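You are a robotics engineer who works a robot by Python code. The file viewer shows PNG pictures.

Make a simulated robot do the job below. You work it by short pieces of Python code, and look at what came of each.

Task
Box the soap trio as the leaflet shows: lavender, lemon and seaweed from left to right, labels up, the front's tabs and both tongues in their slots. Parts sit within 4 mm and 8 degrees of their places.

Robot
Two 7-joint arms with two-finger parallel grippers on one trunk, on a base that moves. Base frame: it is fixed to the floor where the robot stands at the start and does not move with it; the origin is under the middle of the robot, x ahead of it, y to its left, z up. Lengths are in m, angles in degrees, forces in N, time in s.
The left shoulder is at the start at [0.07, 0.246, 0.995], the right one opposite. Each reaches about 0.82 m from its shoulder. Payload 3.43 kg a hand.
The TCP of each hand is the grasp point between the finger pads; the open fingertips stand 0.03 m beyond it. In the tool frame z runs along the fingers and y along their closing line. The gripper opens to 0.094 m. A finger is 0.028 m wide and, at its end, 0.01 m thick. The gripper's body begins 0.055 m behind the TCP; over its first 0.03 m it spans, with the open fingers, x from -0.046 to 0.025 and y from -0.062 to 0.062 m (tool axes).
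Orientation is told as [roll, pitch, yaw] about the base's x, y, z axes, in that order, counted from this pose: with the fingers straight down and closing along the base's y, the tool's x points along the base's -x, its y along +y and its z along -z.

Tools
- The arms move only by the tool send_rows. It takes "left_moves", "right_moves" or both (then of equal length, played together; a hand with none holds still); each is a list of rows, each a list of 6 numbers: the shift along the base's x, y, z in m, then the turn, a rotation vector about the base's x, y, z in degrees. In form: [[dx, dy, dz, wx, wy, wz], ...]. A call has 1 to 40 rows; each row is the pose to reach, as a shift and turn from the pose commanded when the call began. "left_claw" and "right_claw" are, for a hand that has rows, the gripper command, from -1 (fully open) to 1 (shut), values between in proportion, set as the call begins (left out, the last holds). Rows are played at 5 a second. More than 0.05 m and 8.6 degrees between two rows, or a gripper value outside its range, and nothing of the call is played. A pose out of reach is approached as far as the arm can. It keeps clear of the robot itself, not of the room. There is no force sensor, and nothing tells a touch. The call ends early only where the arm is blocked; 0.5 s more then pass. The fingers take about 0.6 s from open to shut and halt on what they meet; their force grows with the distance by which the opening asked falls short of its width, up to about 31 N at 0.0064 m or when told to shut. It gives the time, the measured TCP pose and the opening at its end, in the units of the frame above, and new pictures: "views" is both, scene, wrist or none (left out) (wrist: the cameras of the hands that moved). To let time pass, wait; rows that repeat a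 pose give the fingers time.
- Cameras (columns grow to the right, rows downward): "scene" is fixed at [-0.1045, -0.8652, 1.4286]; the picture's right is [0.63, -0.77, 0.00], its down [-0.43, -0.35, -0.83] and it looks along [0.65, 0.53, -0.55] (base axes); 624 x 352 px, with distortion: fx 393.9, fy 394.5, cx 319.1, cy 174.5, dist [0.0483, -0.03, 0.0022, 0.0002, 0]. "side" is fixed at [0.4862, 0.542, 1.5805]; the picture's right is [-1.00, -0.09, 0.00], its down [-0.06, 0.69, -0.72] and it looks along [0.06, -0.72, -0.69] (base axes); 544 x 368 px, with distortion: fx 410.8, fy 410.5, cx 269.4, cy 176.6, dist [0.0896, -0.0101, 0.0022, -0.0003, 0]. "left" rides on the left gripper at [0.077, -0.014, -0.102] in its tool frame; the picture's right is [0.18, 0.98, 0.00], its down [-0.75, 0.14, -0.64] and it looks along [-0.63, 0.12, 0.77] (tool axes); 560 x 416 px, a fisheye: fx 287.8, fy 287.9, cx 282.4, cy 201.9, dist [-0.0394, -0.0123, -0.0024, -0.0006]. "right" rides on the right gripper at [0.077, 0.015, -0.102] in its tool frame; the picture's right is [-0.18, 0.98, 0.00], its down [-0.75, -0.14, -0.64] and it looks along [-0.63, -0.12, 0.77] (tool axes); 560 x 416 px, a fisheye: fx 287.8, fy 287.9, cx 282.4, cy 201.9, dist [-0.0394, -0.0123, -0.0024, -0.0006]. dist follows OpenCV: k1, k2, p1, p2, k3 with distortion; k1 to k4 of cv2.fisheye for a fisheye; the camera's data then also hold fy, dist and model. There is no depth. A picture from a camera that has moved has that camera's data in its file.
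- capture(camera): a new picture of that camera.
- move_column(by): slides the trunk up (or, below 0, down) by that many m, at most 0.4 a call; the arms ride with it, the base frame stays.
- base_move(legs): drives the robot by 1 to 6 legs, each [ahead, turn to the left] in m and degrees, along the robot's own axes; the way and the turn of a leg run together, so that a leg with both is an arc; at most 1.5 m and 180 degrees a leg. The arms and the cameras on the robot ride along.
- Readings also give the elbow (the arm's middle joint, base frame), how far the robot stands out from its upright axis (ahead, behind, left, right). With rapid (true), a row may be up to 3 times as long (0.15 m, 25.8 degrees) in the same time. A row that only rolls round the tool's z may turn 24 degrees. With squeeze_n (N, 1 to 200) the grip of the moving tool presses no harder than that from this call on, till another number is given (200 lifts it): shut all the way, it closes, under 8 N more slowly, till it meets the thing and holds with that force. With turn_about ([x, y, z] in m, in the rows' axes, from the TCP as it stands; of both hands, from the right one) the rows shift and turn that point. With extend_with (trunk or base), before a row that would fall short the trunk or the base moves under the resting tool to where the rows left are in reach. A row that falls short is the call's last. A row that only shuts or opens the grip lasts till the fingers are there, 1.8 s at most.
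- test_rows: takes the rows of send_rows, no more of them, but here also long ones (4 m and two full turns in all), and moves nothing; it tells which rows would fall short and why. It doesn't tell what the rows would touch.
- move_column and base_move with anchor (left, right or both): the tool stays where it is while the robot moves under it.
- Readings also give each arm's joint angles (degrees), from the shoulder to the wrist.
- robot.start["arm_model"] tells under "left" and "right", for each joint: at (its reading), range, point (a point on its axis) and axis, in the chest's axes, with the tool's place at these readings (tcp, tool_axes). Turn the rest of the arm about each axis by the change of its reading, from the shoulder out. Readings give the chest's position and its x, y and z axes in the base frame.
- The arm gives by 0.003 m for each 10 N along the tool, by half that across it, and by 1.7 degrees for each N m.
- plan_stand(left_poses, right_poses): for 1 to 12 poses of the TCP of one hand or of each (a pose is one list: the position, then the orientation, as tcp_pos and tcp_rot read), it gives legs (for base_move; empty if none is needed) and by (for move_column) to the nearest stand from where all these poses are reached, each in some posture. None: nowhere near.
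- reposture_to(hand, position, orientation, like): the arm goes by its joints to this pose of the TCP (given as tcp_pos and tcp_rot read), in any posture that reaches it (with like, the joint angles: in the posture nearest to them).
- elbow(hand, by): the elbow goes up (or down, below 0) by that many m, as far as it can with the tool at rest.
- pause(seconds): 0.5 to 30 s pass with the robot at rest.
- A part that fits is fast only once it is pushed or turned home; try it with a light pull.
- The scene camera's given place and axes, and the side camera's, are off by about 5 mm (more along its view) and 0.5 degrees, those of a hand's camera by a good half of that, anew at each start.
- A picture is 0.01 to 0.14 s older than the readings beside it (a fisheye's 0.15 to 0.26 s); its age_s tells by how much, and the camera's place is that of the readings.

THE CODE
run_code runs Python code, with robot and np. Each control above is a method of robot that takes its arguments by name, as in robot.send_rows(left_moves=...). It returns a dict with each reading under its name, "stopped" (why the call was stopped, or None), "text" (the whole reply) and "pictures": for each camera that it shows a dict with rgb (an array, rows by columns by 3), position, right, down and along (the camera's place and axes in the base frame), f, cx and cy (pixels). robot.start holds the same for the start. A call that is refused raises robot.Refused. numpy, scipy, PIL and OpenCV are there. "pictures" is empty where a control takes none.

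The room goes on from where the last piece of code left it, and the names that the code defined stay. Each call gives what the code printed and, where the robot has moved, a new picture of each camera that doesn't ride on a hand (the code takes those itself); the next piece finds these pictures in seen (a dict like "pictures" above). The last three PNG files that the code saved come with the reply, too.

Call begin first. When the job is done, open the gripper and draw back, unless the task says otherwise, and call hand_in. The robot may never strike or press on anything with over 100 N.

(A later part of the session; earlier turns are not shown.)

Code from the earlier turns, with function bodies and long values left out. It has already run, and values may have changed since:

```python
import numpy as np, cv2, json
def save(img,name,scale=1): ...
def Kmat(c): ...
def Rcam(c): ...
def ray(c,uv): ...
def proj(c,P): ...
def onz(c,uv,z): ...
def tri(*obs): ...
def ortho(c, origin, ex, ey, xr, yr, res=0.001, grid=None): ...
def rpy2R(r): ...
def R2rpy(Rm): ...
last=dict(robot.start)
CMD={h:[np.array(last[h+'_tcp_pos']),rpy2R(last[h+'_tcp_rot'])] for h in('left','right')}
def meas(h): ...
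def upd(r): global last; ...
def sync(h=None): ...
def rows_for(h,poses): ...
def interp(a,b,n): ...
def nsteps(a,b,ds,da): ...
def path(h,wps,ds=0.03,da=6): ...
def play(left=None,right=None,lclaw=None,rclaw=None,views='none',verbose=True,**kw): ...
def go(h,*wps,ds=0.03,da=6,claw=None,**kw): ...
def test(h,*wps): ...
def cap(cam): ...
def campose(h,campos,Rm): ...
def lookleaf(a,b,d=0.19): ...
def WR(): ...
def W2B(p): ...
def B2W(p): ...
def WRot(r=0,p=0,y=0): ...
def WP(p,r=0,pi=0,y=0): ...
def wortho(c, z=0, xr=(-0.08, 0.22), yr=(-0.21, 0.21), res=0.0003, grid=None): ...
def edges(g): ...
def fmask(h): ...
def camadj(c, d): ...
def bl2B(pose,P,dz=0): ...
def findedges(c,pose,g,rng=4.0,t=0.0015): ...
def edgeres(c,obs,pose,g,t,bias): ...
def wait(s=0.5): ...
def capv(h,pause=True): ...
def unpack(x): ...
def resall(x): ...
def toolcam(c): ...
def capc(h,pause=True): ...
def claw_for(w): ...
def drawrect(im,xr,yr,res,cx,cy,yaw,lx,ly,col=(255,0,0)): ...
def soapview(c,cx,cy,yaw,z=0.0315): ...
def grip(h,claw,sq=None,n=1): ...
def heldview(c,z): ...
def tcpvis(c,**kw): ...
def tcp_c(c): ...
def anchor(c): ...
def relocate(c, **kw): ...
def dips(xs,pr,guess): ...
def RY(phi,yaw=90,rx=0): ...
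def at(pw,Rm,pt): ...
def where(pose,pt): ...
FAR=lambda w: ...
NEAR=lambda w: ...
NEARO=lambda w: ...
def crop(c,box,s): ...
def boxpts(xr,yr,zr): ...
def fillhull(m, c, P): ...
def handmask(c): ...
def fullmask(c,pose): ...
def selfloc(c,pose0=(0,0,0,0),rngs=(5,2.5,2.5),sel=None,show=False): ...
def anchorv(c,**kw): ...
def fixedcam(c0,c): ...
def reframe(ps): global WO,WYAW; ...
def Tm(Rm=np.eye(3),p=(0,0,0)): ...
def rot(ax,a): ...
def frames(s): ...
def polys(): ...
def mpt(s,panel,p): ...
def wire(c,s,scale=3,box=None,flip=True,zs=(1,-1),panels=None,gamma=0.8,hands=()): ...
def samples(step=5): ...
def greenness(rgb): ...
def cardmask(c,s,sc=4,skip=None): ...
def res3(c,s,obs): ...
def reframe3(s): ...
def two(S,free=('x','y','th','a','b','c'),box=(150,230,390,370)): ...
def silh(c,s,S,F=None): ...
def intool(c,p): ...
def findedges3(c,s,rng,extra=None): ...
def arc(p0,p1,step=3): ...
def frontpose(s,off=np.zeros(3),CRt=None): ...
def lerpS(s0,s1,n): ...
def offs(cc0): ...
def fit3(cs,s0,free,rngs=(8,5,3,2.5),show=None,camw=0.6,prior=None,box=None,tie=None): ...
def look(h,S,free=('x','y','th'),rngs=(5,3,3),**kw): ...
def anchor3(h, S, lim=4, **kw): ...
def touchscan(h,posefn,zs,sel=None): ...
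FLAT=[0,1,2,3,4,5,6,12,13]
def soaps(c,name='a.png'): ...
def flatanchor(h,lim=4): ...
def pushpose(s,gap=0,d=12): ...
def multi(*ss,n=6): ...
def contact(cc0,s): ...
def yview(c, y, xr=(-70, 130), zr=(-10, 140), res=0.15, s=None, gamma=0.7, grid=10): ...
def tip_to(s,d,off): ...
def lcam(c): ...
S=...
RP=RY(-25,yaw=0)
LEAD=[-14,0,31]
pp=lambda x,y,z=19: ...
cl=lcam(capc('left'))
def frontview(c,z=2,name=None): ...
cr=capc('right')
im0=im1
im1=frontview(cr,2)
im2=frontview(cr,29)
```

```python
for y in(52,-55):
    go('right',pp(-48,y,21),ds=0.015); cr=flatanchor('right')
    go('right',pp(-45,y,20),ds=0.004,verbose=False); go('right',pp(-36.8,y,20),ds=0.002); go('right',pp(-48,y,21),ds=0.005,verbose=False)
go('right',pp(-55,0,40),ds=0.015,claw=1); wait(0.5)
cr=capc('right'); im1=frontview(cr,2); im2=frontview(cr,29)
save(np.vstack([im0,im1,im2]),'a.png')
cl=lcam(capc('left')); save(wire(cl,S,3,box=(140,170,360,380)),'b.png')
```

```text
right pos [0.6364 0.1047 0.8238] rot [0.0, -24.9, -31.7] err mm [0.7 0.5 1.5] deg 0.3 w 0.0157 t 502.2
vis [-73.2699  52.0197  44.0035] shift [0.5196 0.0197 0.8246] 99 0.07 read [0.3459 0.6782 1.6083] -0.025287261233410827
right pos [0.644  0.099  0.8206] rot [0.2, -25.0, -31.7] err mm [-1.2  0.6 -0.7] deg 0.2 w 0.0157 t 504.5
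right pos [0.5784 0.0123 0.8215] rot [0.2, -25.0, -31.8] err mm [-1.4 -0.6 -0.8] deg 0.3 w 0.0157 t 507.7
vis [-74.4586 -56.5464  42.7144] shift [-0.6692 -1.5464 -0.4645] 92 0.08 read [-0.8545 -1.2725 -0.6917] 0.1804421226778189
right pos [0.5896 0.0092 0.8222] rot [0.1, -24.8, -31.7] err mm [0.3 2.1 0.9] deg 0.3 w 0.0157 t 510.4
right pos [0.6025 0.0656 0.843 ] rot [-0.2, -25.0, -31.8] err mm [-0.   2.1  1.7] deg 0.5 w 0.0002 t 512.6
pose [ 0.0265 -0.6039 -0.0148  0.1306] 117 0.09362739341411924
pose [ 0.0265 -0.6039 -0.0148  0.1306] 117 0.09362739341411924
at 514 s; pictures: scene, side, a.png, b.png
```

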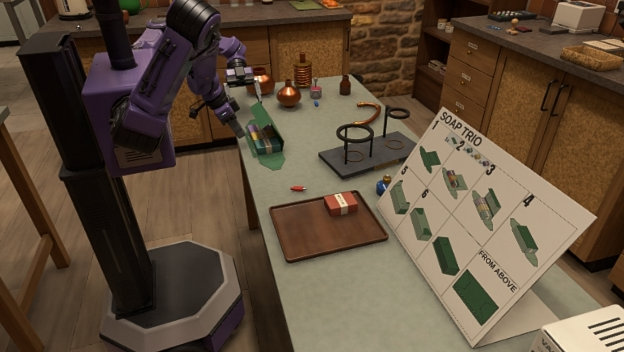

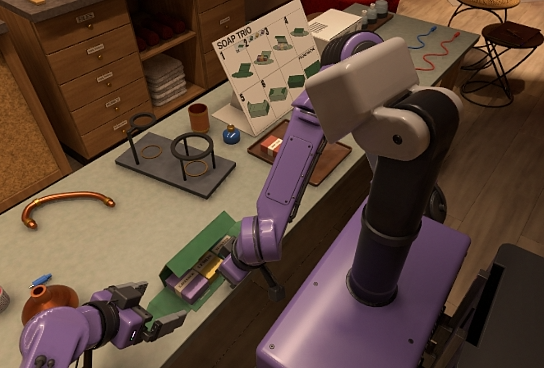

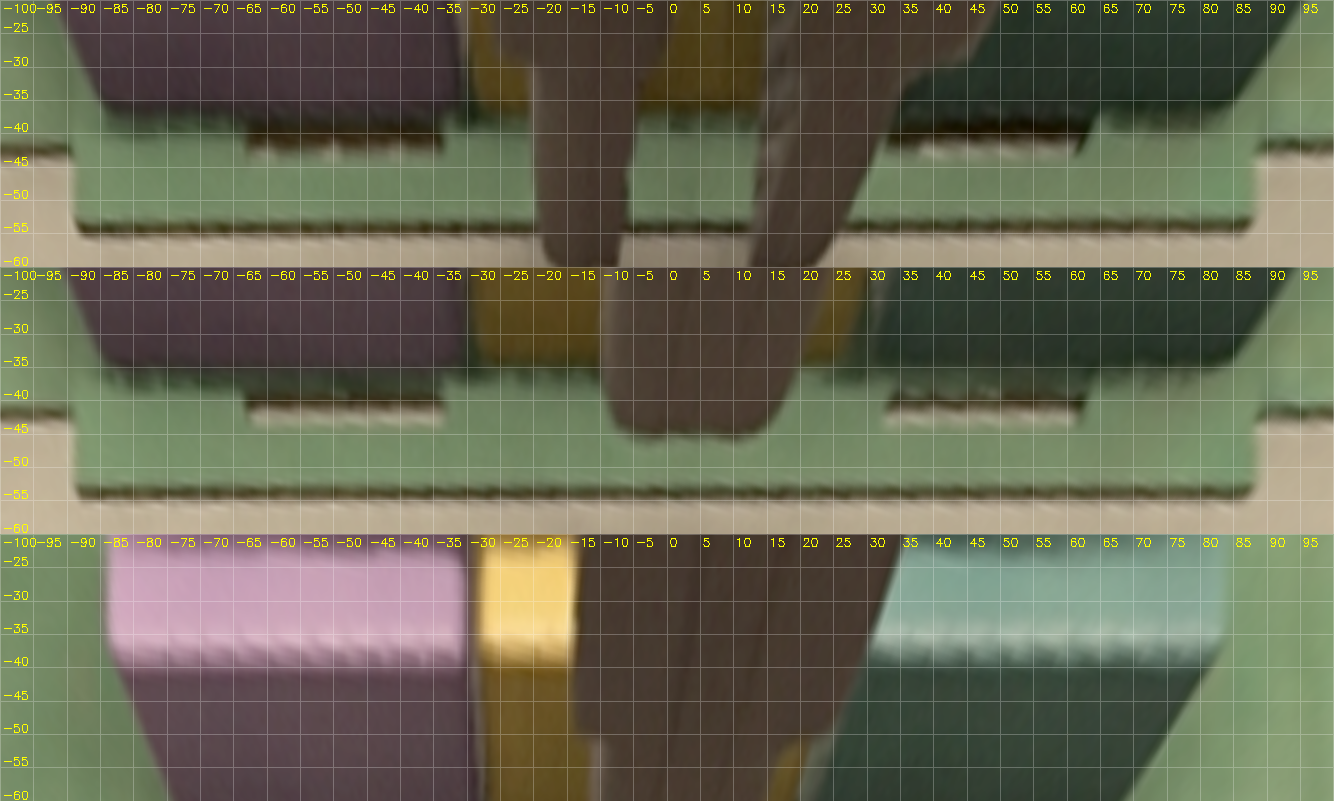

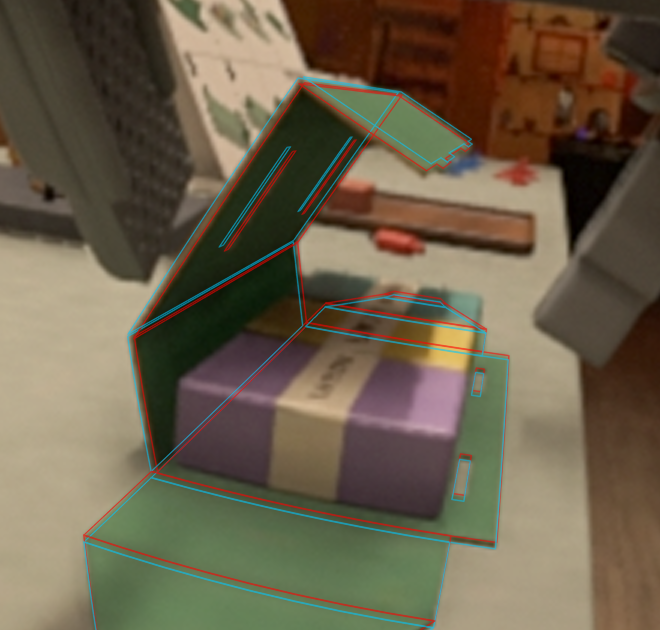

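```python
def vpose(s,w,phi,gl=0,gf=0,y=0):
    F=frames(s); Rm=RY(phi); Rw=WR().T@Rm
    n1=-F['lid'][:3,2]; p1=F['lid'][:3,3]+n1*(1+gl); n2=-F['front'][:3,2]; p2=F['front'][:3,3]+n2*(1+gf)
    A=np.array([n1,n2,[0,1,0]]); b=np.array([n1@(p1-Rw@np.array(FAR(w))),n2@(p2-Rw@np.array(NEAR(w))),y])
    return (W2B(np.linalg.solve(A,b)/1e3),Rm)
S.update(x=0,y=-0.6,th=0)
P0=vpose(S,30,10,6,6); print(B2W(P0[0])*1e3)
up=(P0[0]+np.array([0,0,0.05]),P0[1])
Sf=dict(S,a=90,b=90,c=90)
test('right',pp(-80,0,150),up,P0,vpose(Sf,30,-15))
go('right',pp(-80,0,150),claw=claw_for(0.030))
go('right',up); go('right',P0,ds=0.015)
cr=capc('right'); cl=lcam(capc('left'))
print(tcpvis(cr,sel=FLAT), B2W(CMD['right'][0])*1e3)
save(wire(cl,S,3,box=(140,120,360,380)),'a.png'); save(wire(cr,S,2),'b.png')
```

```text
[ 13.3055   0.     138.5041]
every row is in reach
right pos [0.5814 0.077  0.9502] rot [-0.1, -25.0, -31.7] err mm [ 0.2  0.4 -1.1] deg 0.3 w 0.0298 t 515.4
right pos [0.6823 0.0159 0.9675] rot [10.3, -0.2, 58.7] err mm [-0.5  1.5 -0.1] deg 0.4 w 0.0298 t 519.0
right pos [0.683  0.0164 0.9176] rot [10.0, -0.2, 58.8] err mm [ 0.2  2.  -0. ] deg 0.3 w 0.0298 t 520.3
(array([ 13.902 ,   1.0366, 138.5845]), np.float64(0.00434198176603148), 31, np.float64(0.08)) [ 13.3055   0.     138.5041]
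at 521 s; pictures: scene, side, a.png, b.png
```

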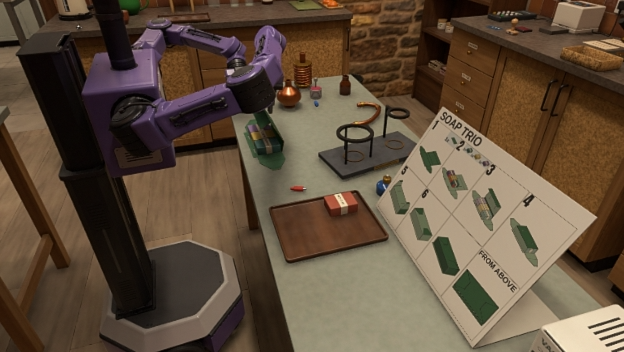

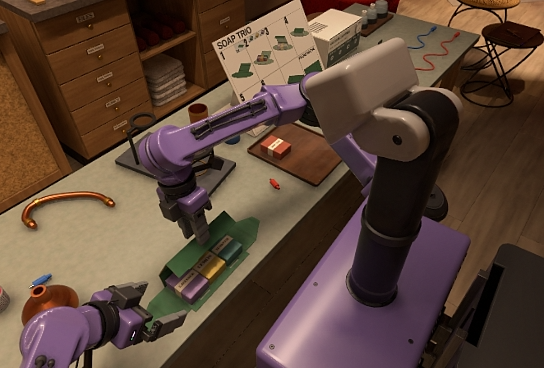

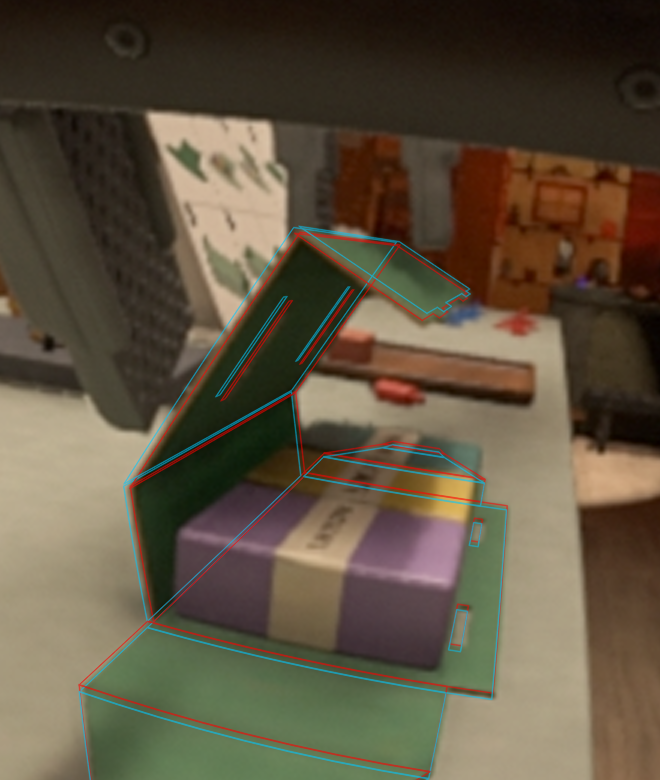

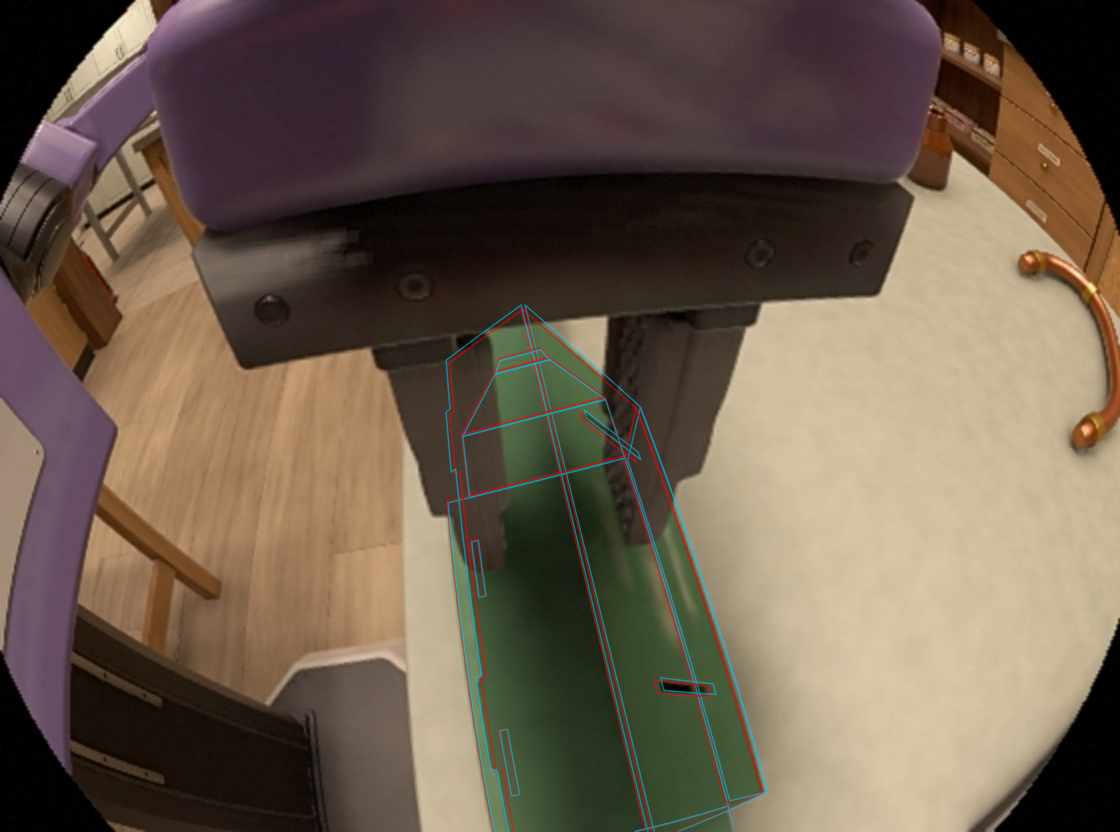

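```python
phif=lambda s: float(np.interp(s['a']+s['b'],[118,170],[10,-15]))
ss=[S,dict(S,a=88,b=53),dict(S,a=89,b=65,c=89),dict(S,a=89,b=76,c=89)]
wps=[vpose(s,30,phif(s)) for s in [S]+multi(*ss,n=5)]
go('right',*wps,ds=0.005,da=3)
S1=ss[-1]
cr=capc('right'); cl=lcam(capc('left'))
print(tcpvis(cr,sel=FLAT), B2W(CMD['right'][0])*1e3)
save(wire(cl,S1,4,box=(140,190,340,380)),'a.png'); save(wire(cr,S1,2),'b.png'); save(yview(cl,86.74,(-70,70),(-10,90),0.12,s=S1),'c.png')
```

```text
right pos [0.6422 0.0412 0.8652] rot [-12.3, -0.1, 58.6] err mm [-0.2  2.1  3.2] deg 0.3 w 0.0303 t 526.0
(array([-33.7902,   1.3335,  84.7628]), np.float64(-0.11143817732820656), 25, np.float64(0.11)) [-34.103   -0.      82.9017]
at 527 s; pictures: scene, side, a.png, b.png, c.png
```

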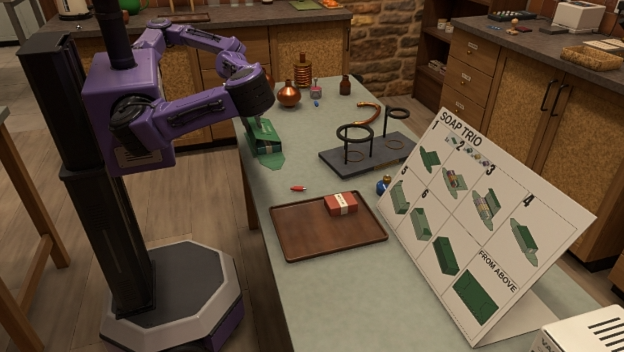

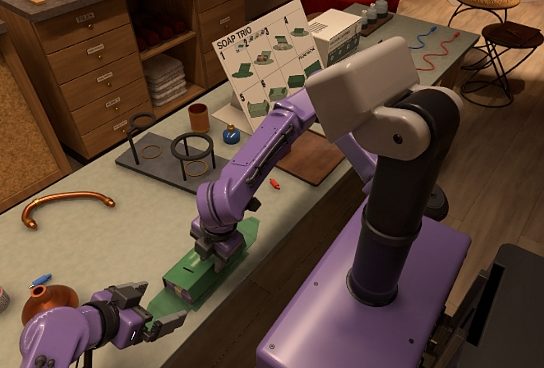

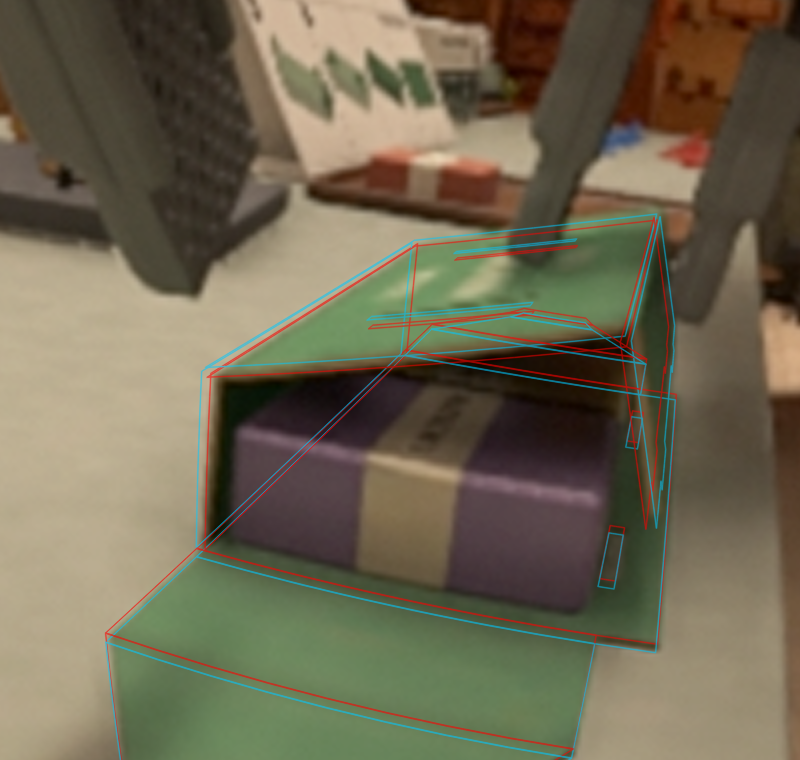

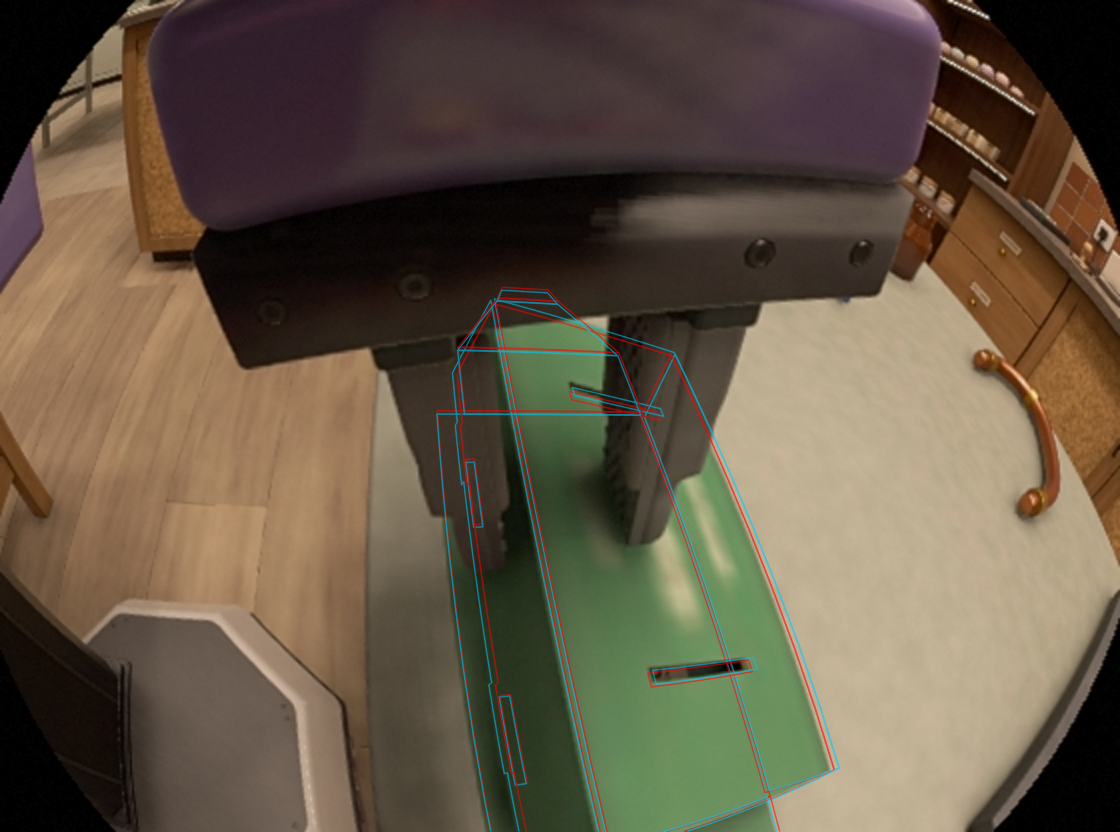

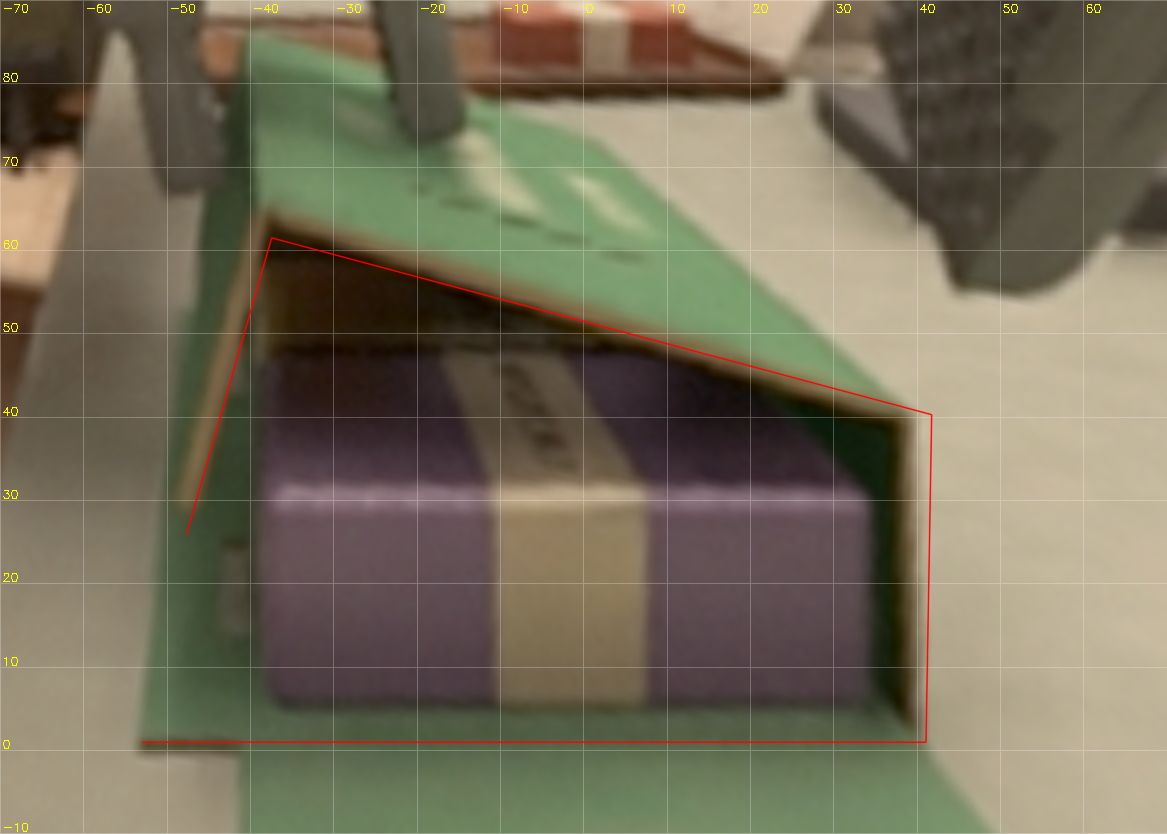

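```python
s,cc=fit3([cl,cr],dict(S1,a=91,b=72),['x','y','th','a','b','c'],rngs=(4,3,2.5))
S2=dict(S1,a=88,b=88.5)
go('right',*[vpose(s_,30,phif(s_)) for s_ in lerpS(S1,S2,6)],ds=0.004,da=2)
cr=capc('right'); cl=lcam(capc('left'))
print(tcpvis(cr,sel=FLAT), B2W(CMD['right'][0])*1e3)
s,cc=fit3([cl,cr],dict(s,a=90,b=84),['x','y','th','a','b','c'],rngs=(4,3,2.5))
print('tab',mpt(s,'front',[39.1,0,0])-mpt(s,'floor',[0,0,-1]))
save(wire(cc[0],s,5,box=(170,230,330,370)),'a.png'); save(crop(cr,(190,250,330,416),6),'b.png'); save(yview(cl,86.74,(-70,70),(-10,70),0.12,s=s),'c.png')
```

```text
{'x': (-0.9, 0.4), 'y': (-0.9, 0.5), 'th': (-0.1, 0.1), 'a': (89.8, 0.4), 'b': (136.3, 5.3), 'c': (-20.4, 29.3)} n [123, 78] med 0.25 cam [-0.1  0.5  0.3  0.1 -0.5  0.1]
right pos [0.6418 0.0418 0.8507] rot [-15.1, -0.2, 58.6] err mm [-0.1  2.4  0.9] deg 0.2 w 0.0302 t 528.5
(array([-34.1473,   0.0946,  72.362 ]), np.float64(-0.07338366864185848), 18, np.float64(0.07)) [-34.6168  -0.      70.6749]
{'x': (-0.2, 0.4), 'y': (-1.3, 0.4), 'th': (-0.0, 0.1), 'a': (87.6, 0.4), 'b': (176.6, 6.6), 'c': (-20.4, 35.0)} n [140, 74] med 0.10 cam [ 0.1 -0.2  0.1 -0.1  0.2  0.5]
tab [ 17.1035  -0.0021 -76.3925]
at 529 s; pictures: scene, side, a.png, b.png, c.png
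```

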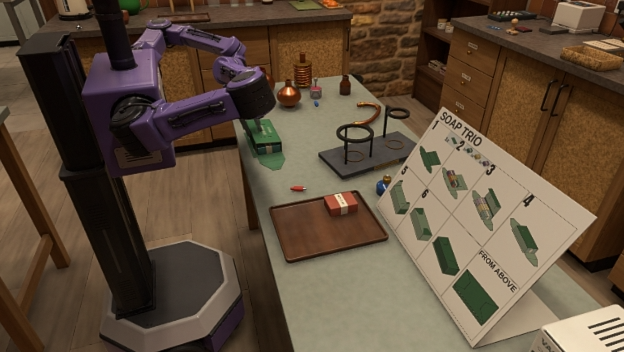

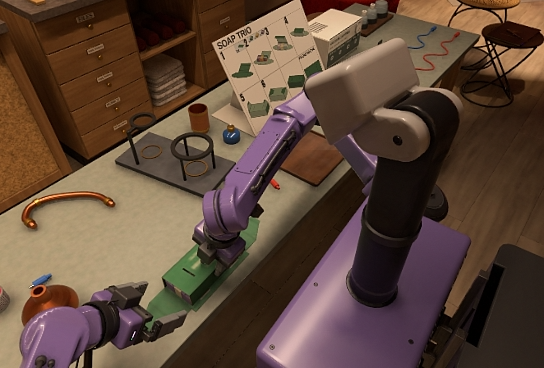

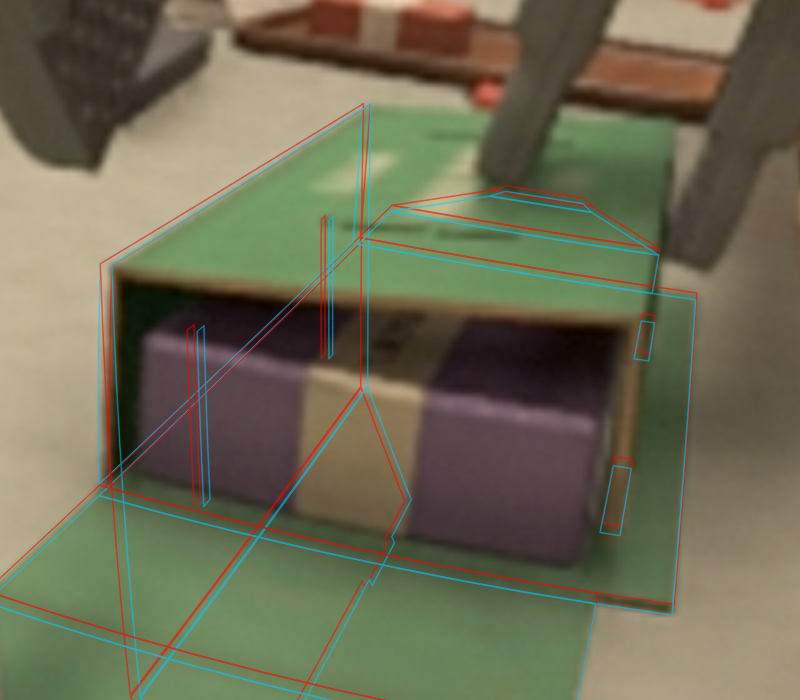

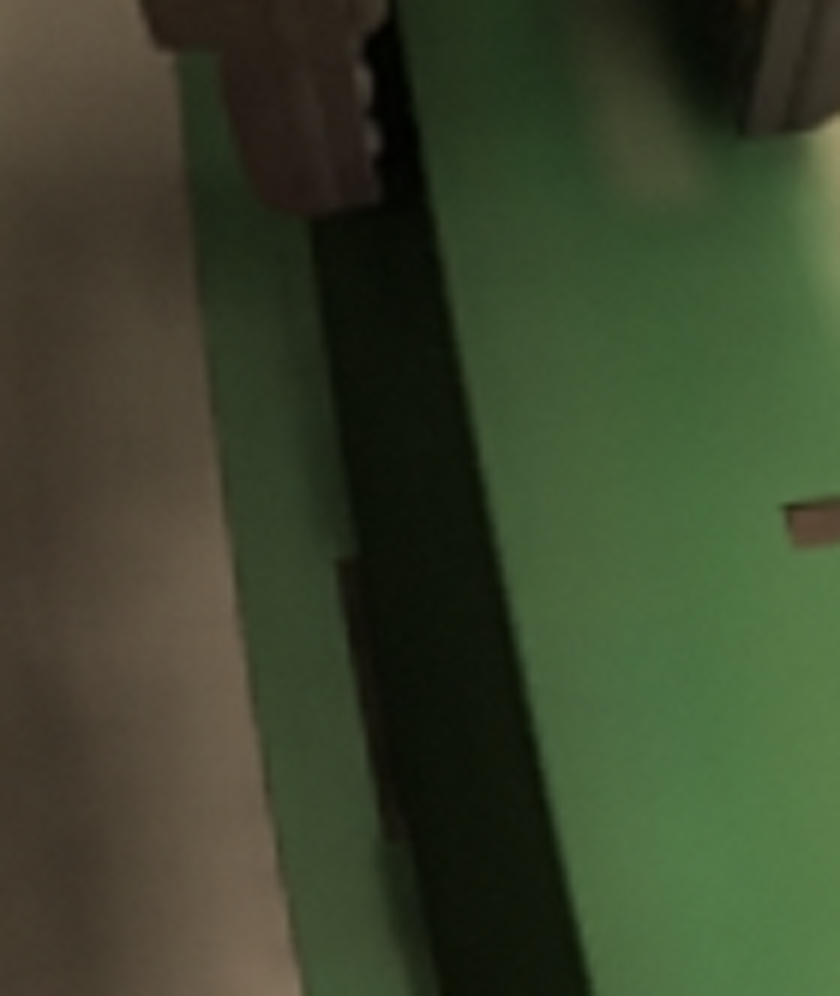

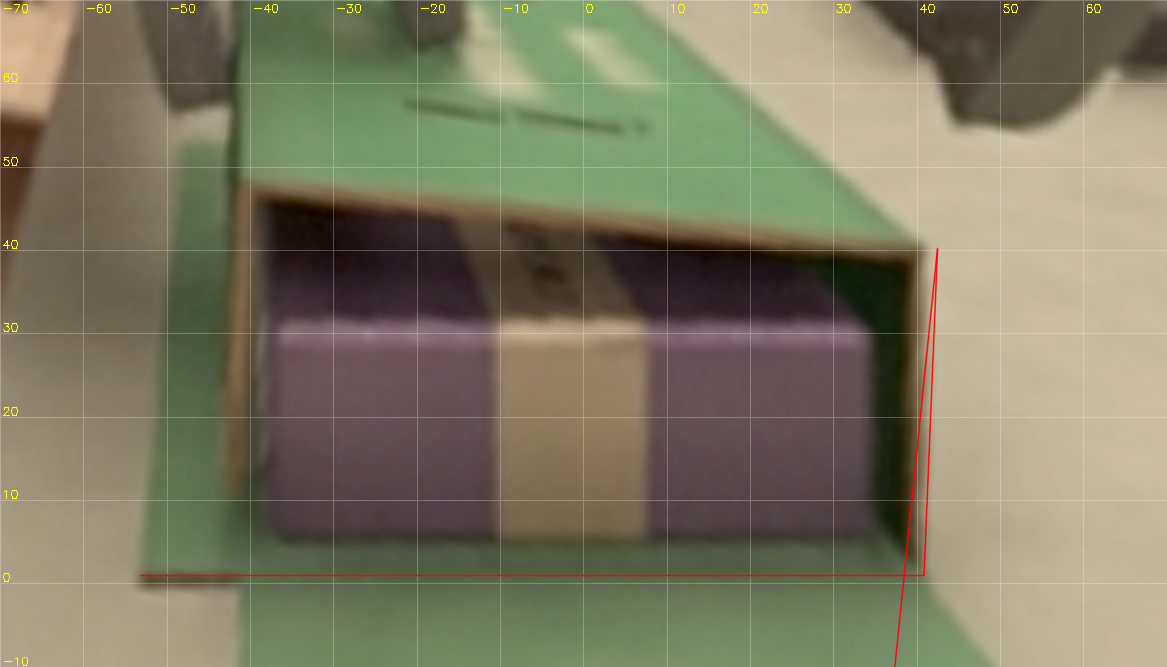

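```python
def shift(h,d,ds=0.002,**kw): return go(h,(CMD[h][0]+WR()@np.array(d)/1e3,CMD[h][1]),ds=ds,**kw)
def look1(s=None):
    global cr,cl
    cr=capc('right'); cl=lcam(capc('left'))
    cr2=dict(cr); cr2['rgb']=(255*(cr['rgb']/255.)**0.5).astype(np.uint8)
    save(crop(cr2,(200,300,320,416),6),'b.png'); save(yview(cl,86.74,(-70,70),(-10,70),0.12,s=s),'c.png')
shift('right',[-1.0,0,-3.0]); look1()
```

```text
right pos [0.6422 0.0413 0.8482] rot [-15.1, -0.1, 58.6] err mm [1.1 1.4 1.4] deg 0.2 w 0.0302 t 530.2
at 531 s; pictures: scene, side, b.png, c.png
```

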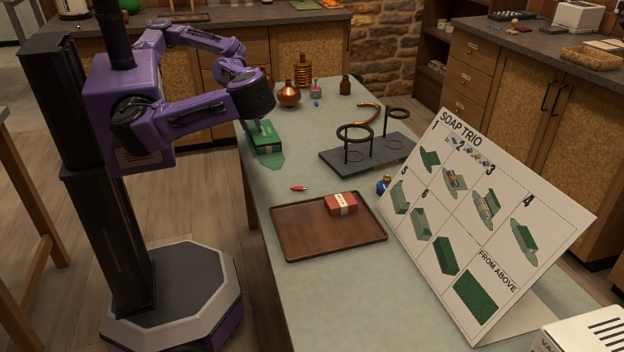

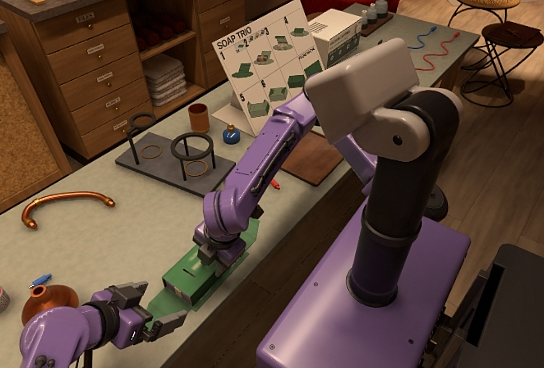

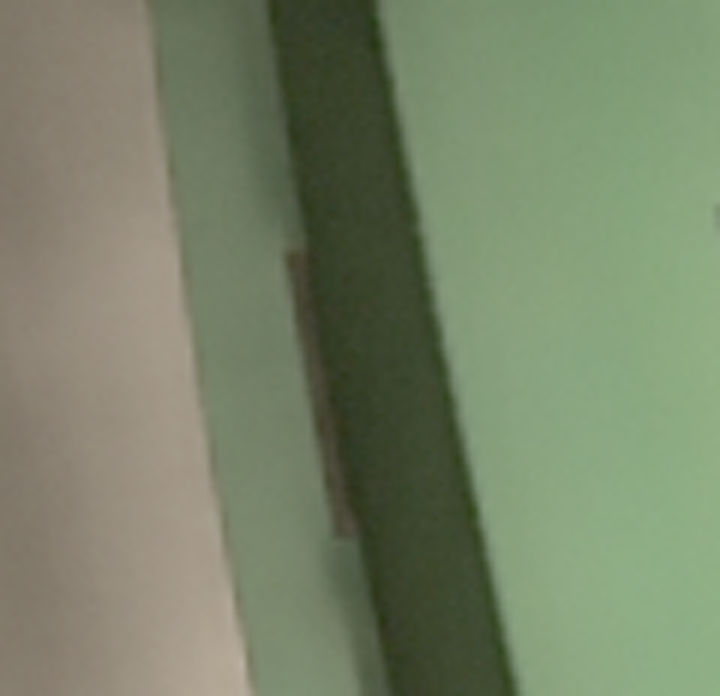

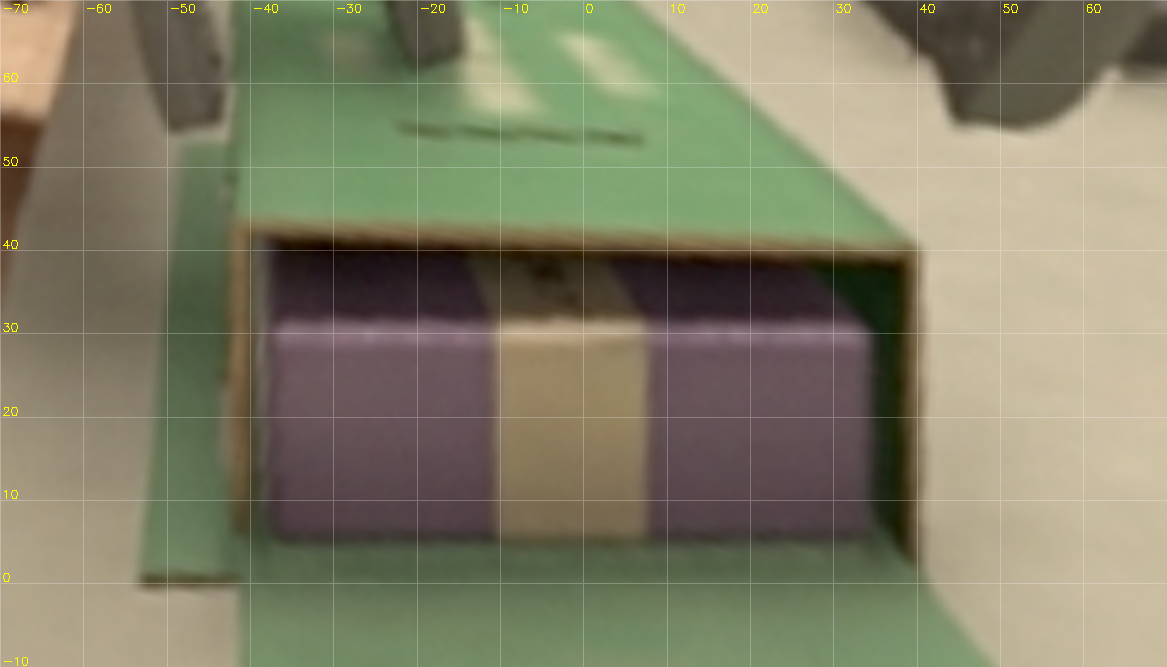

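```python
def lipview(c,z=2,xr=(-0.058,-0.03),yr=(-0.095,-0.005),res=0.00007):
    c2=dict(c); c2['rgb']=(255*(c['rgb']/255.)**0.5).astype(np.uint8)
    return wortho(c2,z/1e3,xr,yr,res,0.005)
save(lipview(cr),'a.png'); print(B2W(cr['position'])*1e3)
def prof(c,ys,z=2,xr=(-56,-36)):
    xs=np.arange(xr[0],xr[1],0.25); out=[]
    for y in ys:
        P=np.array([[x,yy,z] for yy in np.linspace(y-5,y+5,21) for x in xs]); uv=proj(c,W2B(P/1e3)).astype(np.float32)
        v=cv2.remap(c['rgb'].astype(np.float32),uv[:,:1],uv[:,1:],cv2.INTER_CUBIC).reshape(21,len(xs),3).mean(0); out.append(v)
    return xs,out
xs,o=prof(cr,[-22,-47,-72])
for i in range(0,len(xs),2): print(xs[i],[tuple(int(k) for k in v[i]) for v in o])
```

```text
[-77.3603 -77.9185 161.5151]
-56.0 [(83, 73, 57), (104, 91, 73), (119, 104, 83)]
-55.5 [(84, 74, 58), (104, 91, 72), (119, 103, 83)]
-55.0 [(86, 76, 60), (103, 90, 72), (120, 104, 84)]
-54.5 [(88, 78, 62), (103, 91, 73), (123, 108, 87)]
-54.0 [(82, 75, 58), (97, 88, 69), (118, 107, 86)]
-53.5 [(65, 63, 45), (75, 72, 52), (86, 81, 60)]
-53.0 [(52, 55, 35), (58, 63, 41), (61, 66, 42)]
-52.5 [(49, 56, 36), (55, 66, 42), (61, 72, 47)]
-52.0 [(48, 59, 37), (54, 68, 43), (61, 75, 48)]
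-51.5 [(48, 59, 37), (54, 67, 43), (61, 75, 48)]
-51.0 [(47, 59, 37), (53, 67, 43), (60, 75, 48)]
-50.5 [(47, 59, 37), (52, 66, 42), (61, 75, 48)]
-50.0 [(47, 59, 37), (52, 65, 42), (61, 75, 48)]
-49.5 [(47, 58, 37), (52, 65, 42), (61, 75, 47)]
-49.0 [(47, 58, 37), (52, 65, 41), (61, 75, 47)]
-48.5 [(46, 58, 36), (52, 65, 41), (60, 74, 47)]
-48.0 [(46, 57, 36), (51, 65, 41), (59, 73, 47)]
-47.5 [(45, 56, 35), (51, 64, 41), (58, 72, 46)]
-47.0 [(44, 55, 34), (50, 64, 41), (57, 71, 45)]
-46.5 [(43, 54, 34), (50, 63, 40), (56, 69, 44)]
-46.0 [(41, 52, 33), (50, 63, 40), (55, 68, 43)]
-45.5 [(38, 49, 30), (50, 63, 40), (53, 65, 41)]
-45.0 [(35, 46, 28), (50, 63, 40), (51, 62, 40)]
-44.5 [(33, 43, 26), (50, 62, 41), (46, 57, 36)]
-44.0 [(31, 40, 24), (49, 58, 39), (39, 49, 30)]
-43.5 [(30, 39, 23), (38, 44, 28), (32, 41, 24)]
-43.0 [(29, 38, 22), (24, 27, 15), (28, 37, 20)]
-42.5 [(28, 36, 22), (20, 20, 11), (27, 34, 19)]
-42.0 [(27, 35, 21), (19, 19, 10), (26, 32, 19)]
-41.5 [(22, 29, 17), (14, 15, 7), (22, 27, 15)]
-41.0 [(15, 20, 9), (10, 13, 4), (13, 17, 7)]
-40.5 [(10, 15, 5), (10, 13, 5), (9, 13, 3)]
-40.0 [(10, 15, 5), (10, 14, 5), (10, 14, 5)]
-39.5 [(11, 16, 6), (10, 14, 5), (11, 15, 6)]
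-39.0 [(11, 16, 6), (11, 15, 5), (12, 16, 6)]
-38.5 [(11, 16, 6), (11, 16, 6), (13, 17, 6)]
-38.0 [(12, 16, 6), (11, 16, 6), (13, 17, 7)]
-37.5 [(12, 16, 6), (12, 17, 6), (13, 18, 7)]
-37.0 [(12, 16, 6), (12, 17, 7), (14, 19, 7)]
-36.5 [(13, 17, 7), (12, 17, 7), (14, 19, 7)]
at 531 s; pictures: a.png
```

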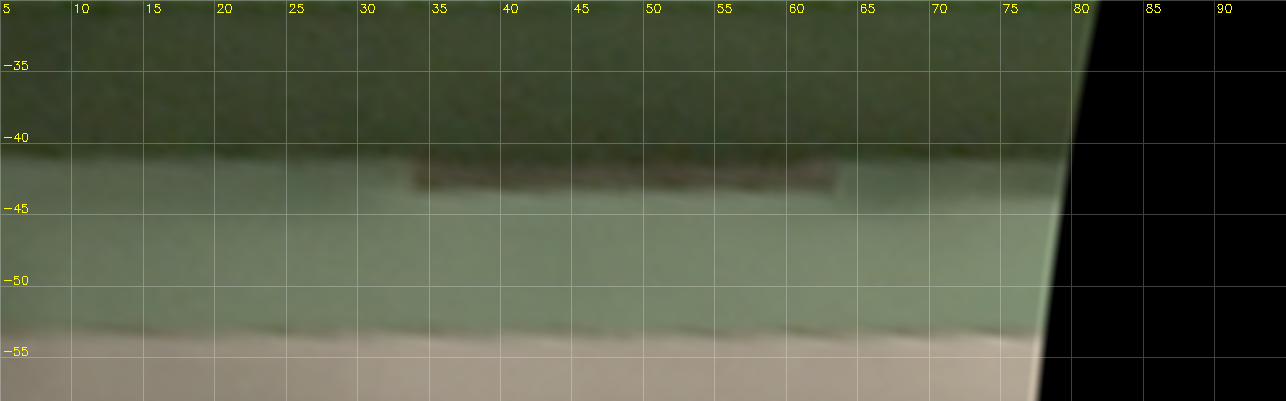

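```python
shift('right',[-1.2,0,-0.6]); look1(); save(lipview(cr),'a.png')
```

```text
right pos [0.6402 0.0424 0.8476] rot [-15.1, -0.1, 58.6] err mm [0.2 1.9 1.4] deg 0.2 w 0.0302 t 531.7
at 533 s; pictures: scene, side, b.png, c.png, a.png
```

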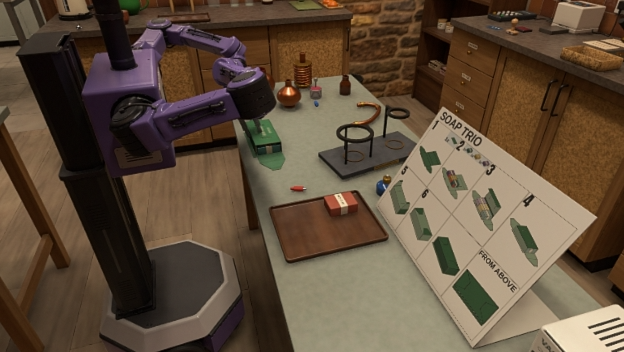

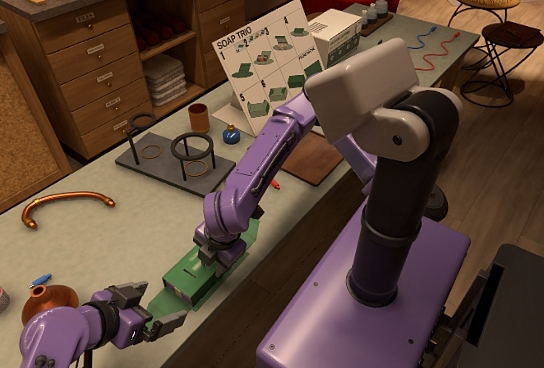

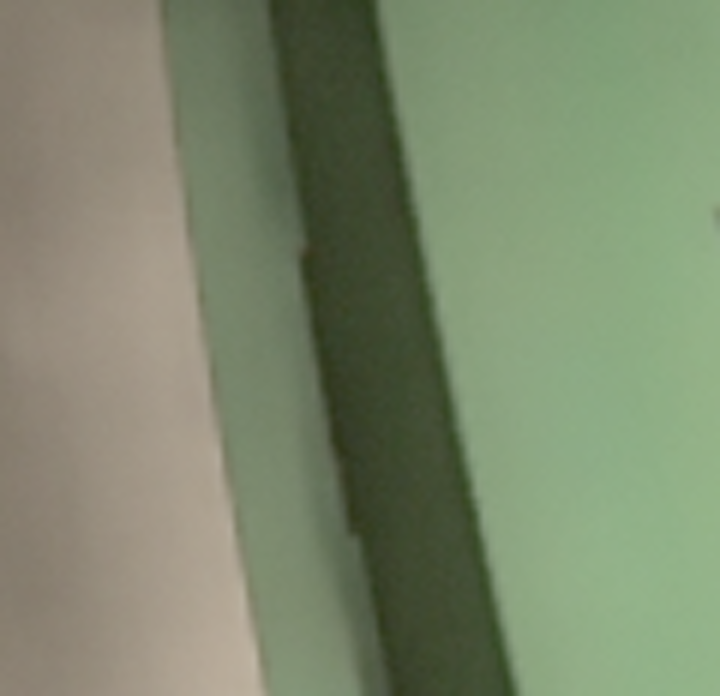

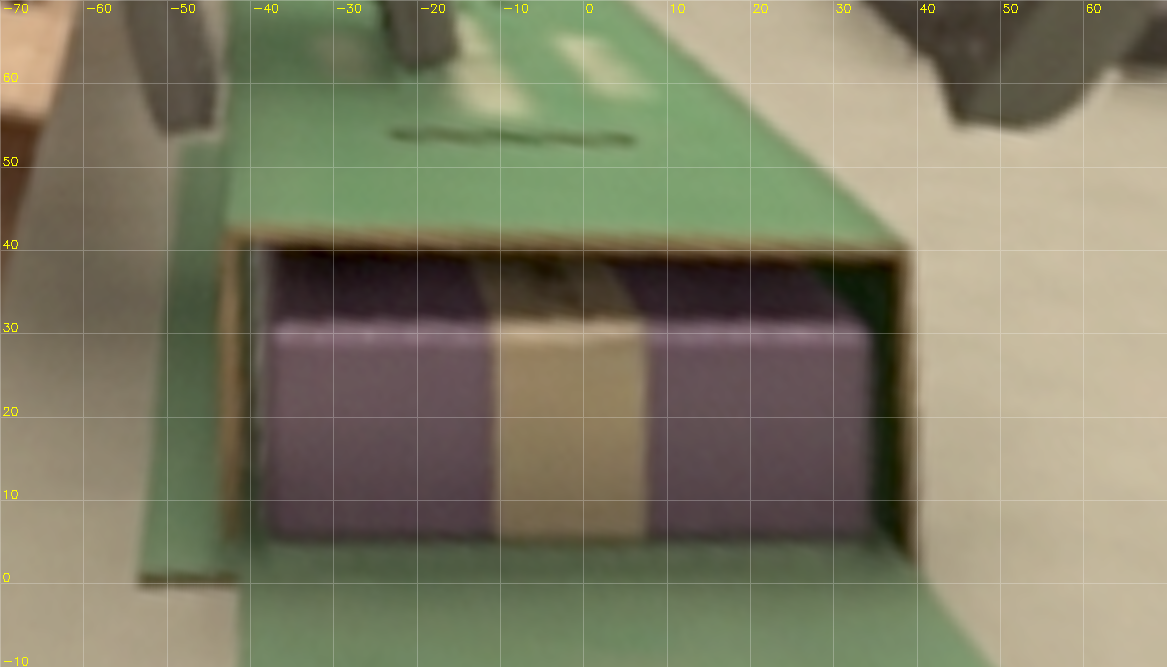

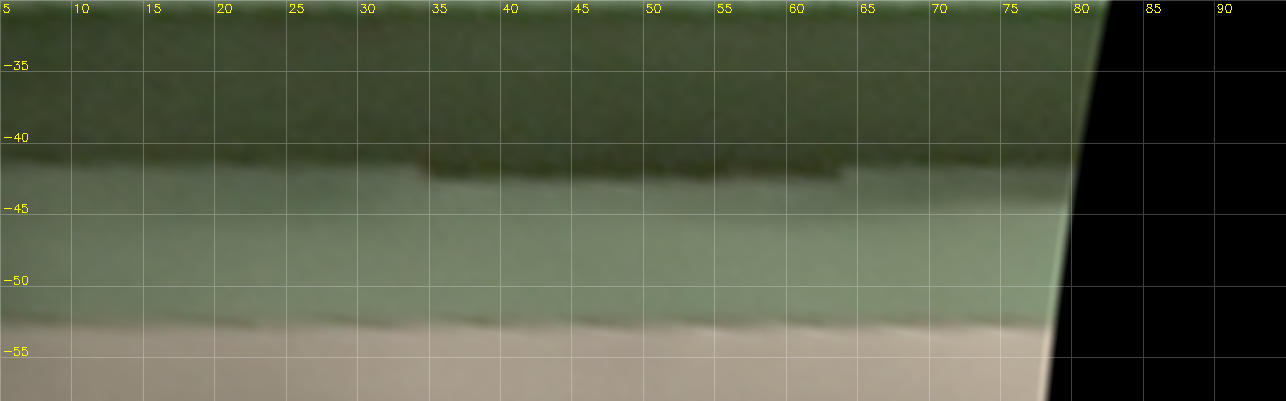

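```python
shift('right',[0.1,0,-1.5],ds=0.0008); shift('right',[0.3,0,-1.7],ds=0.0008); look1(); save(lipview(cr),'a.png')
```

```text
right pos [0.6409 0.0414 0.8461] rot [-15.1, -0.2, 58.6] err mm [0.8 0.9 1.4] deg 0.2 w 0.0301 t 533.2
right pos [0.6406 0.0415 0.8457] rot [-15.4, -0.2, 58.6] err mm [0.2 1.2 2.7] deg 0.5 w 0.0298 t 534.1
at 535 s; pictures: scene, side, b.png, c.png, a.png
```

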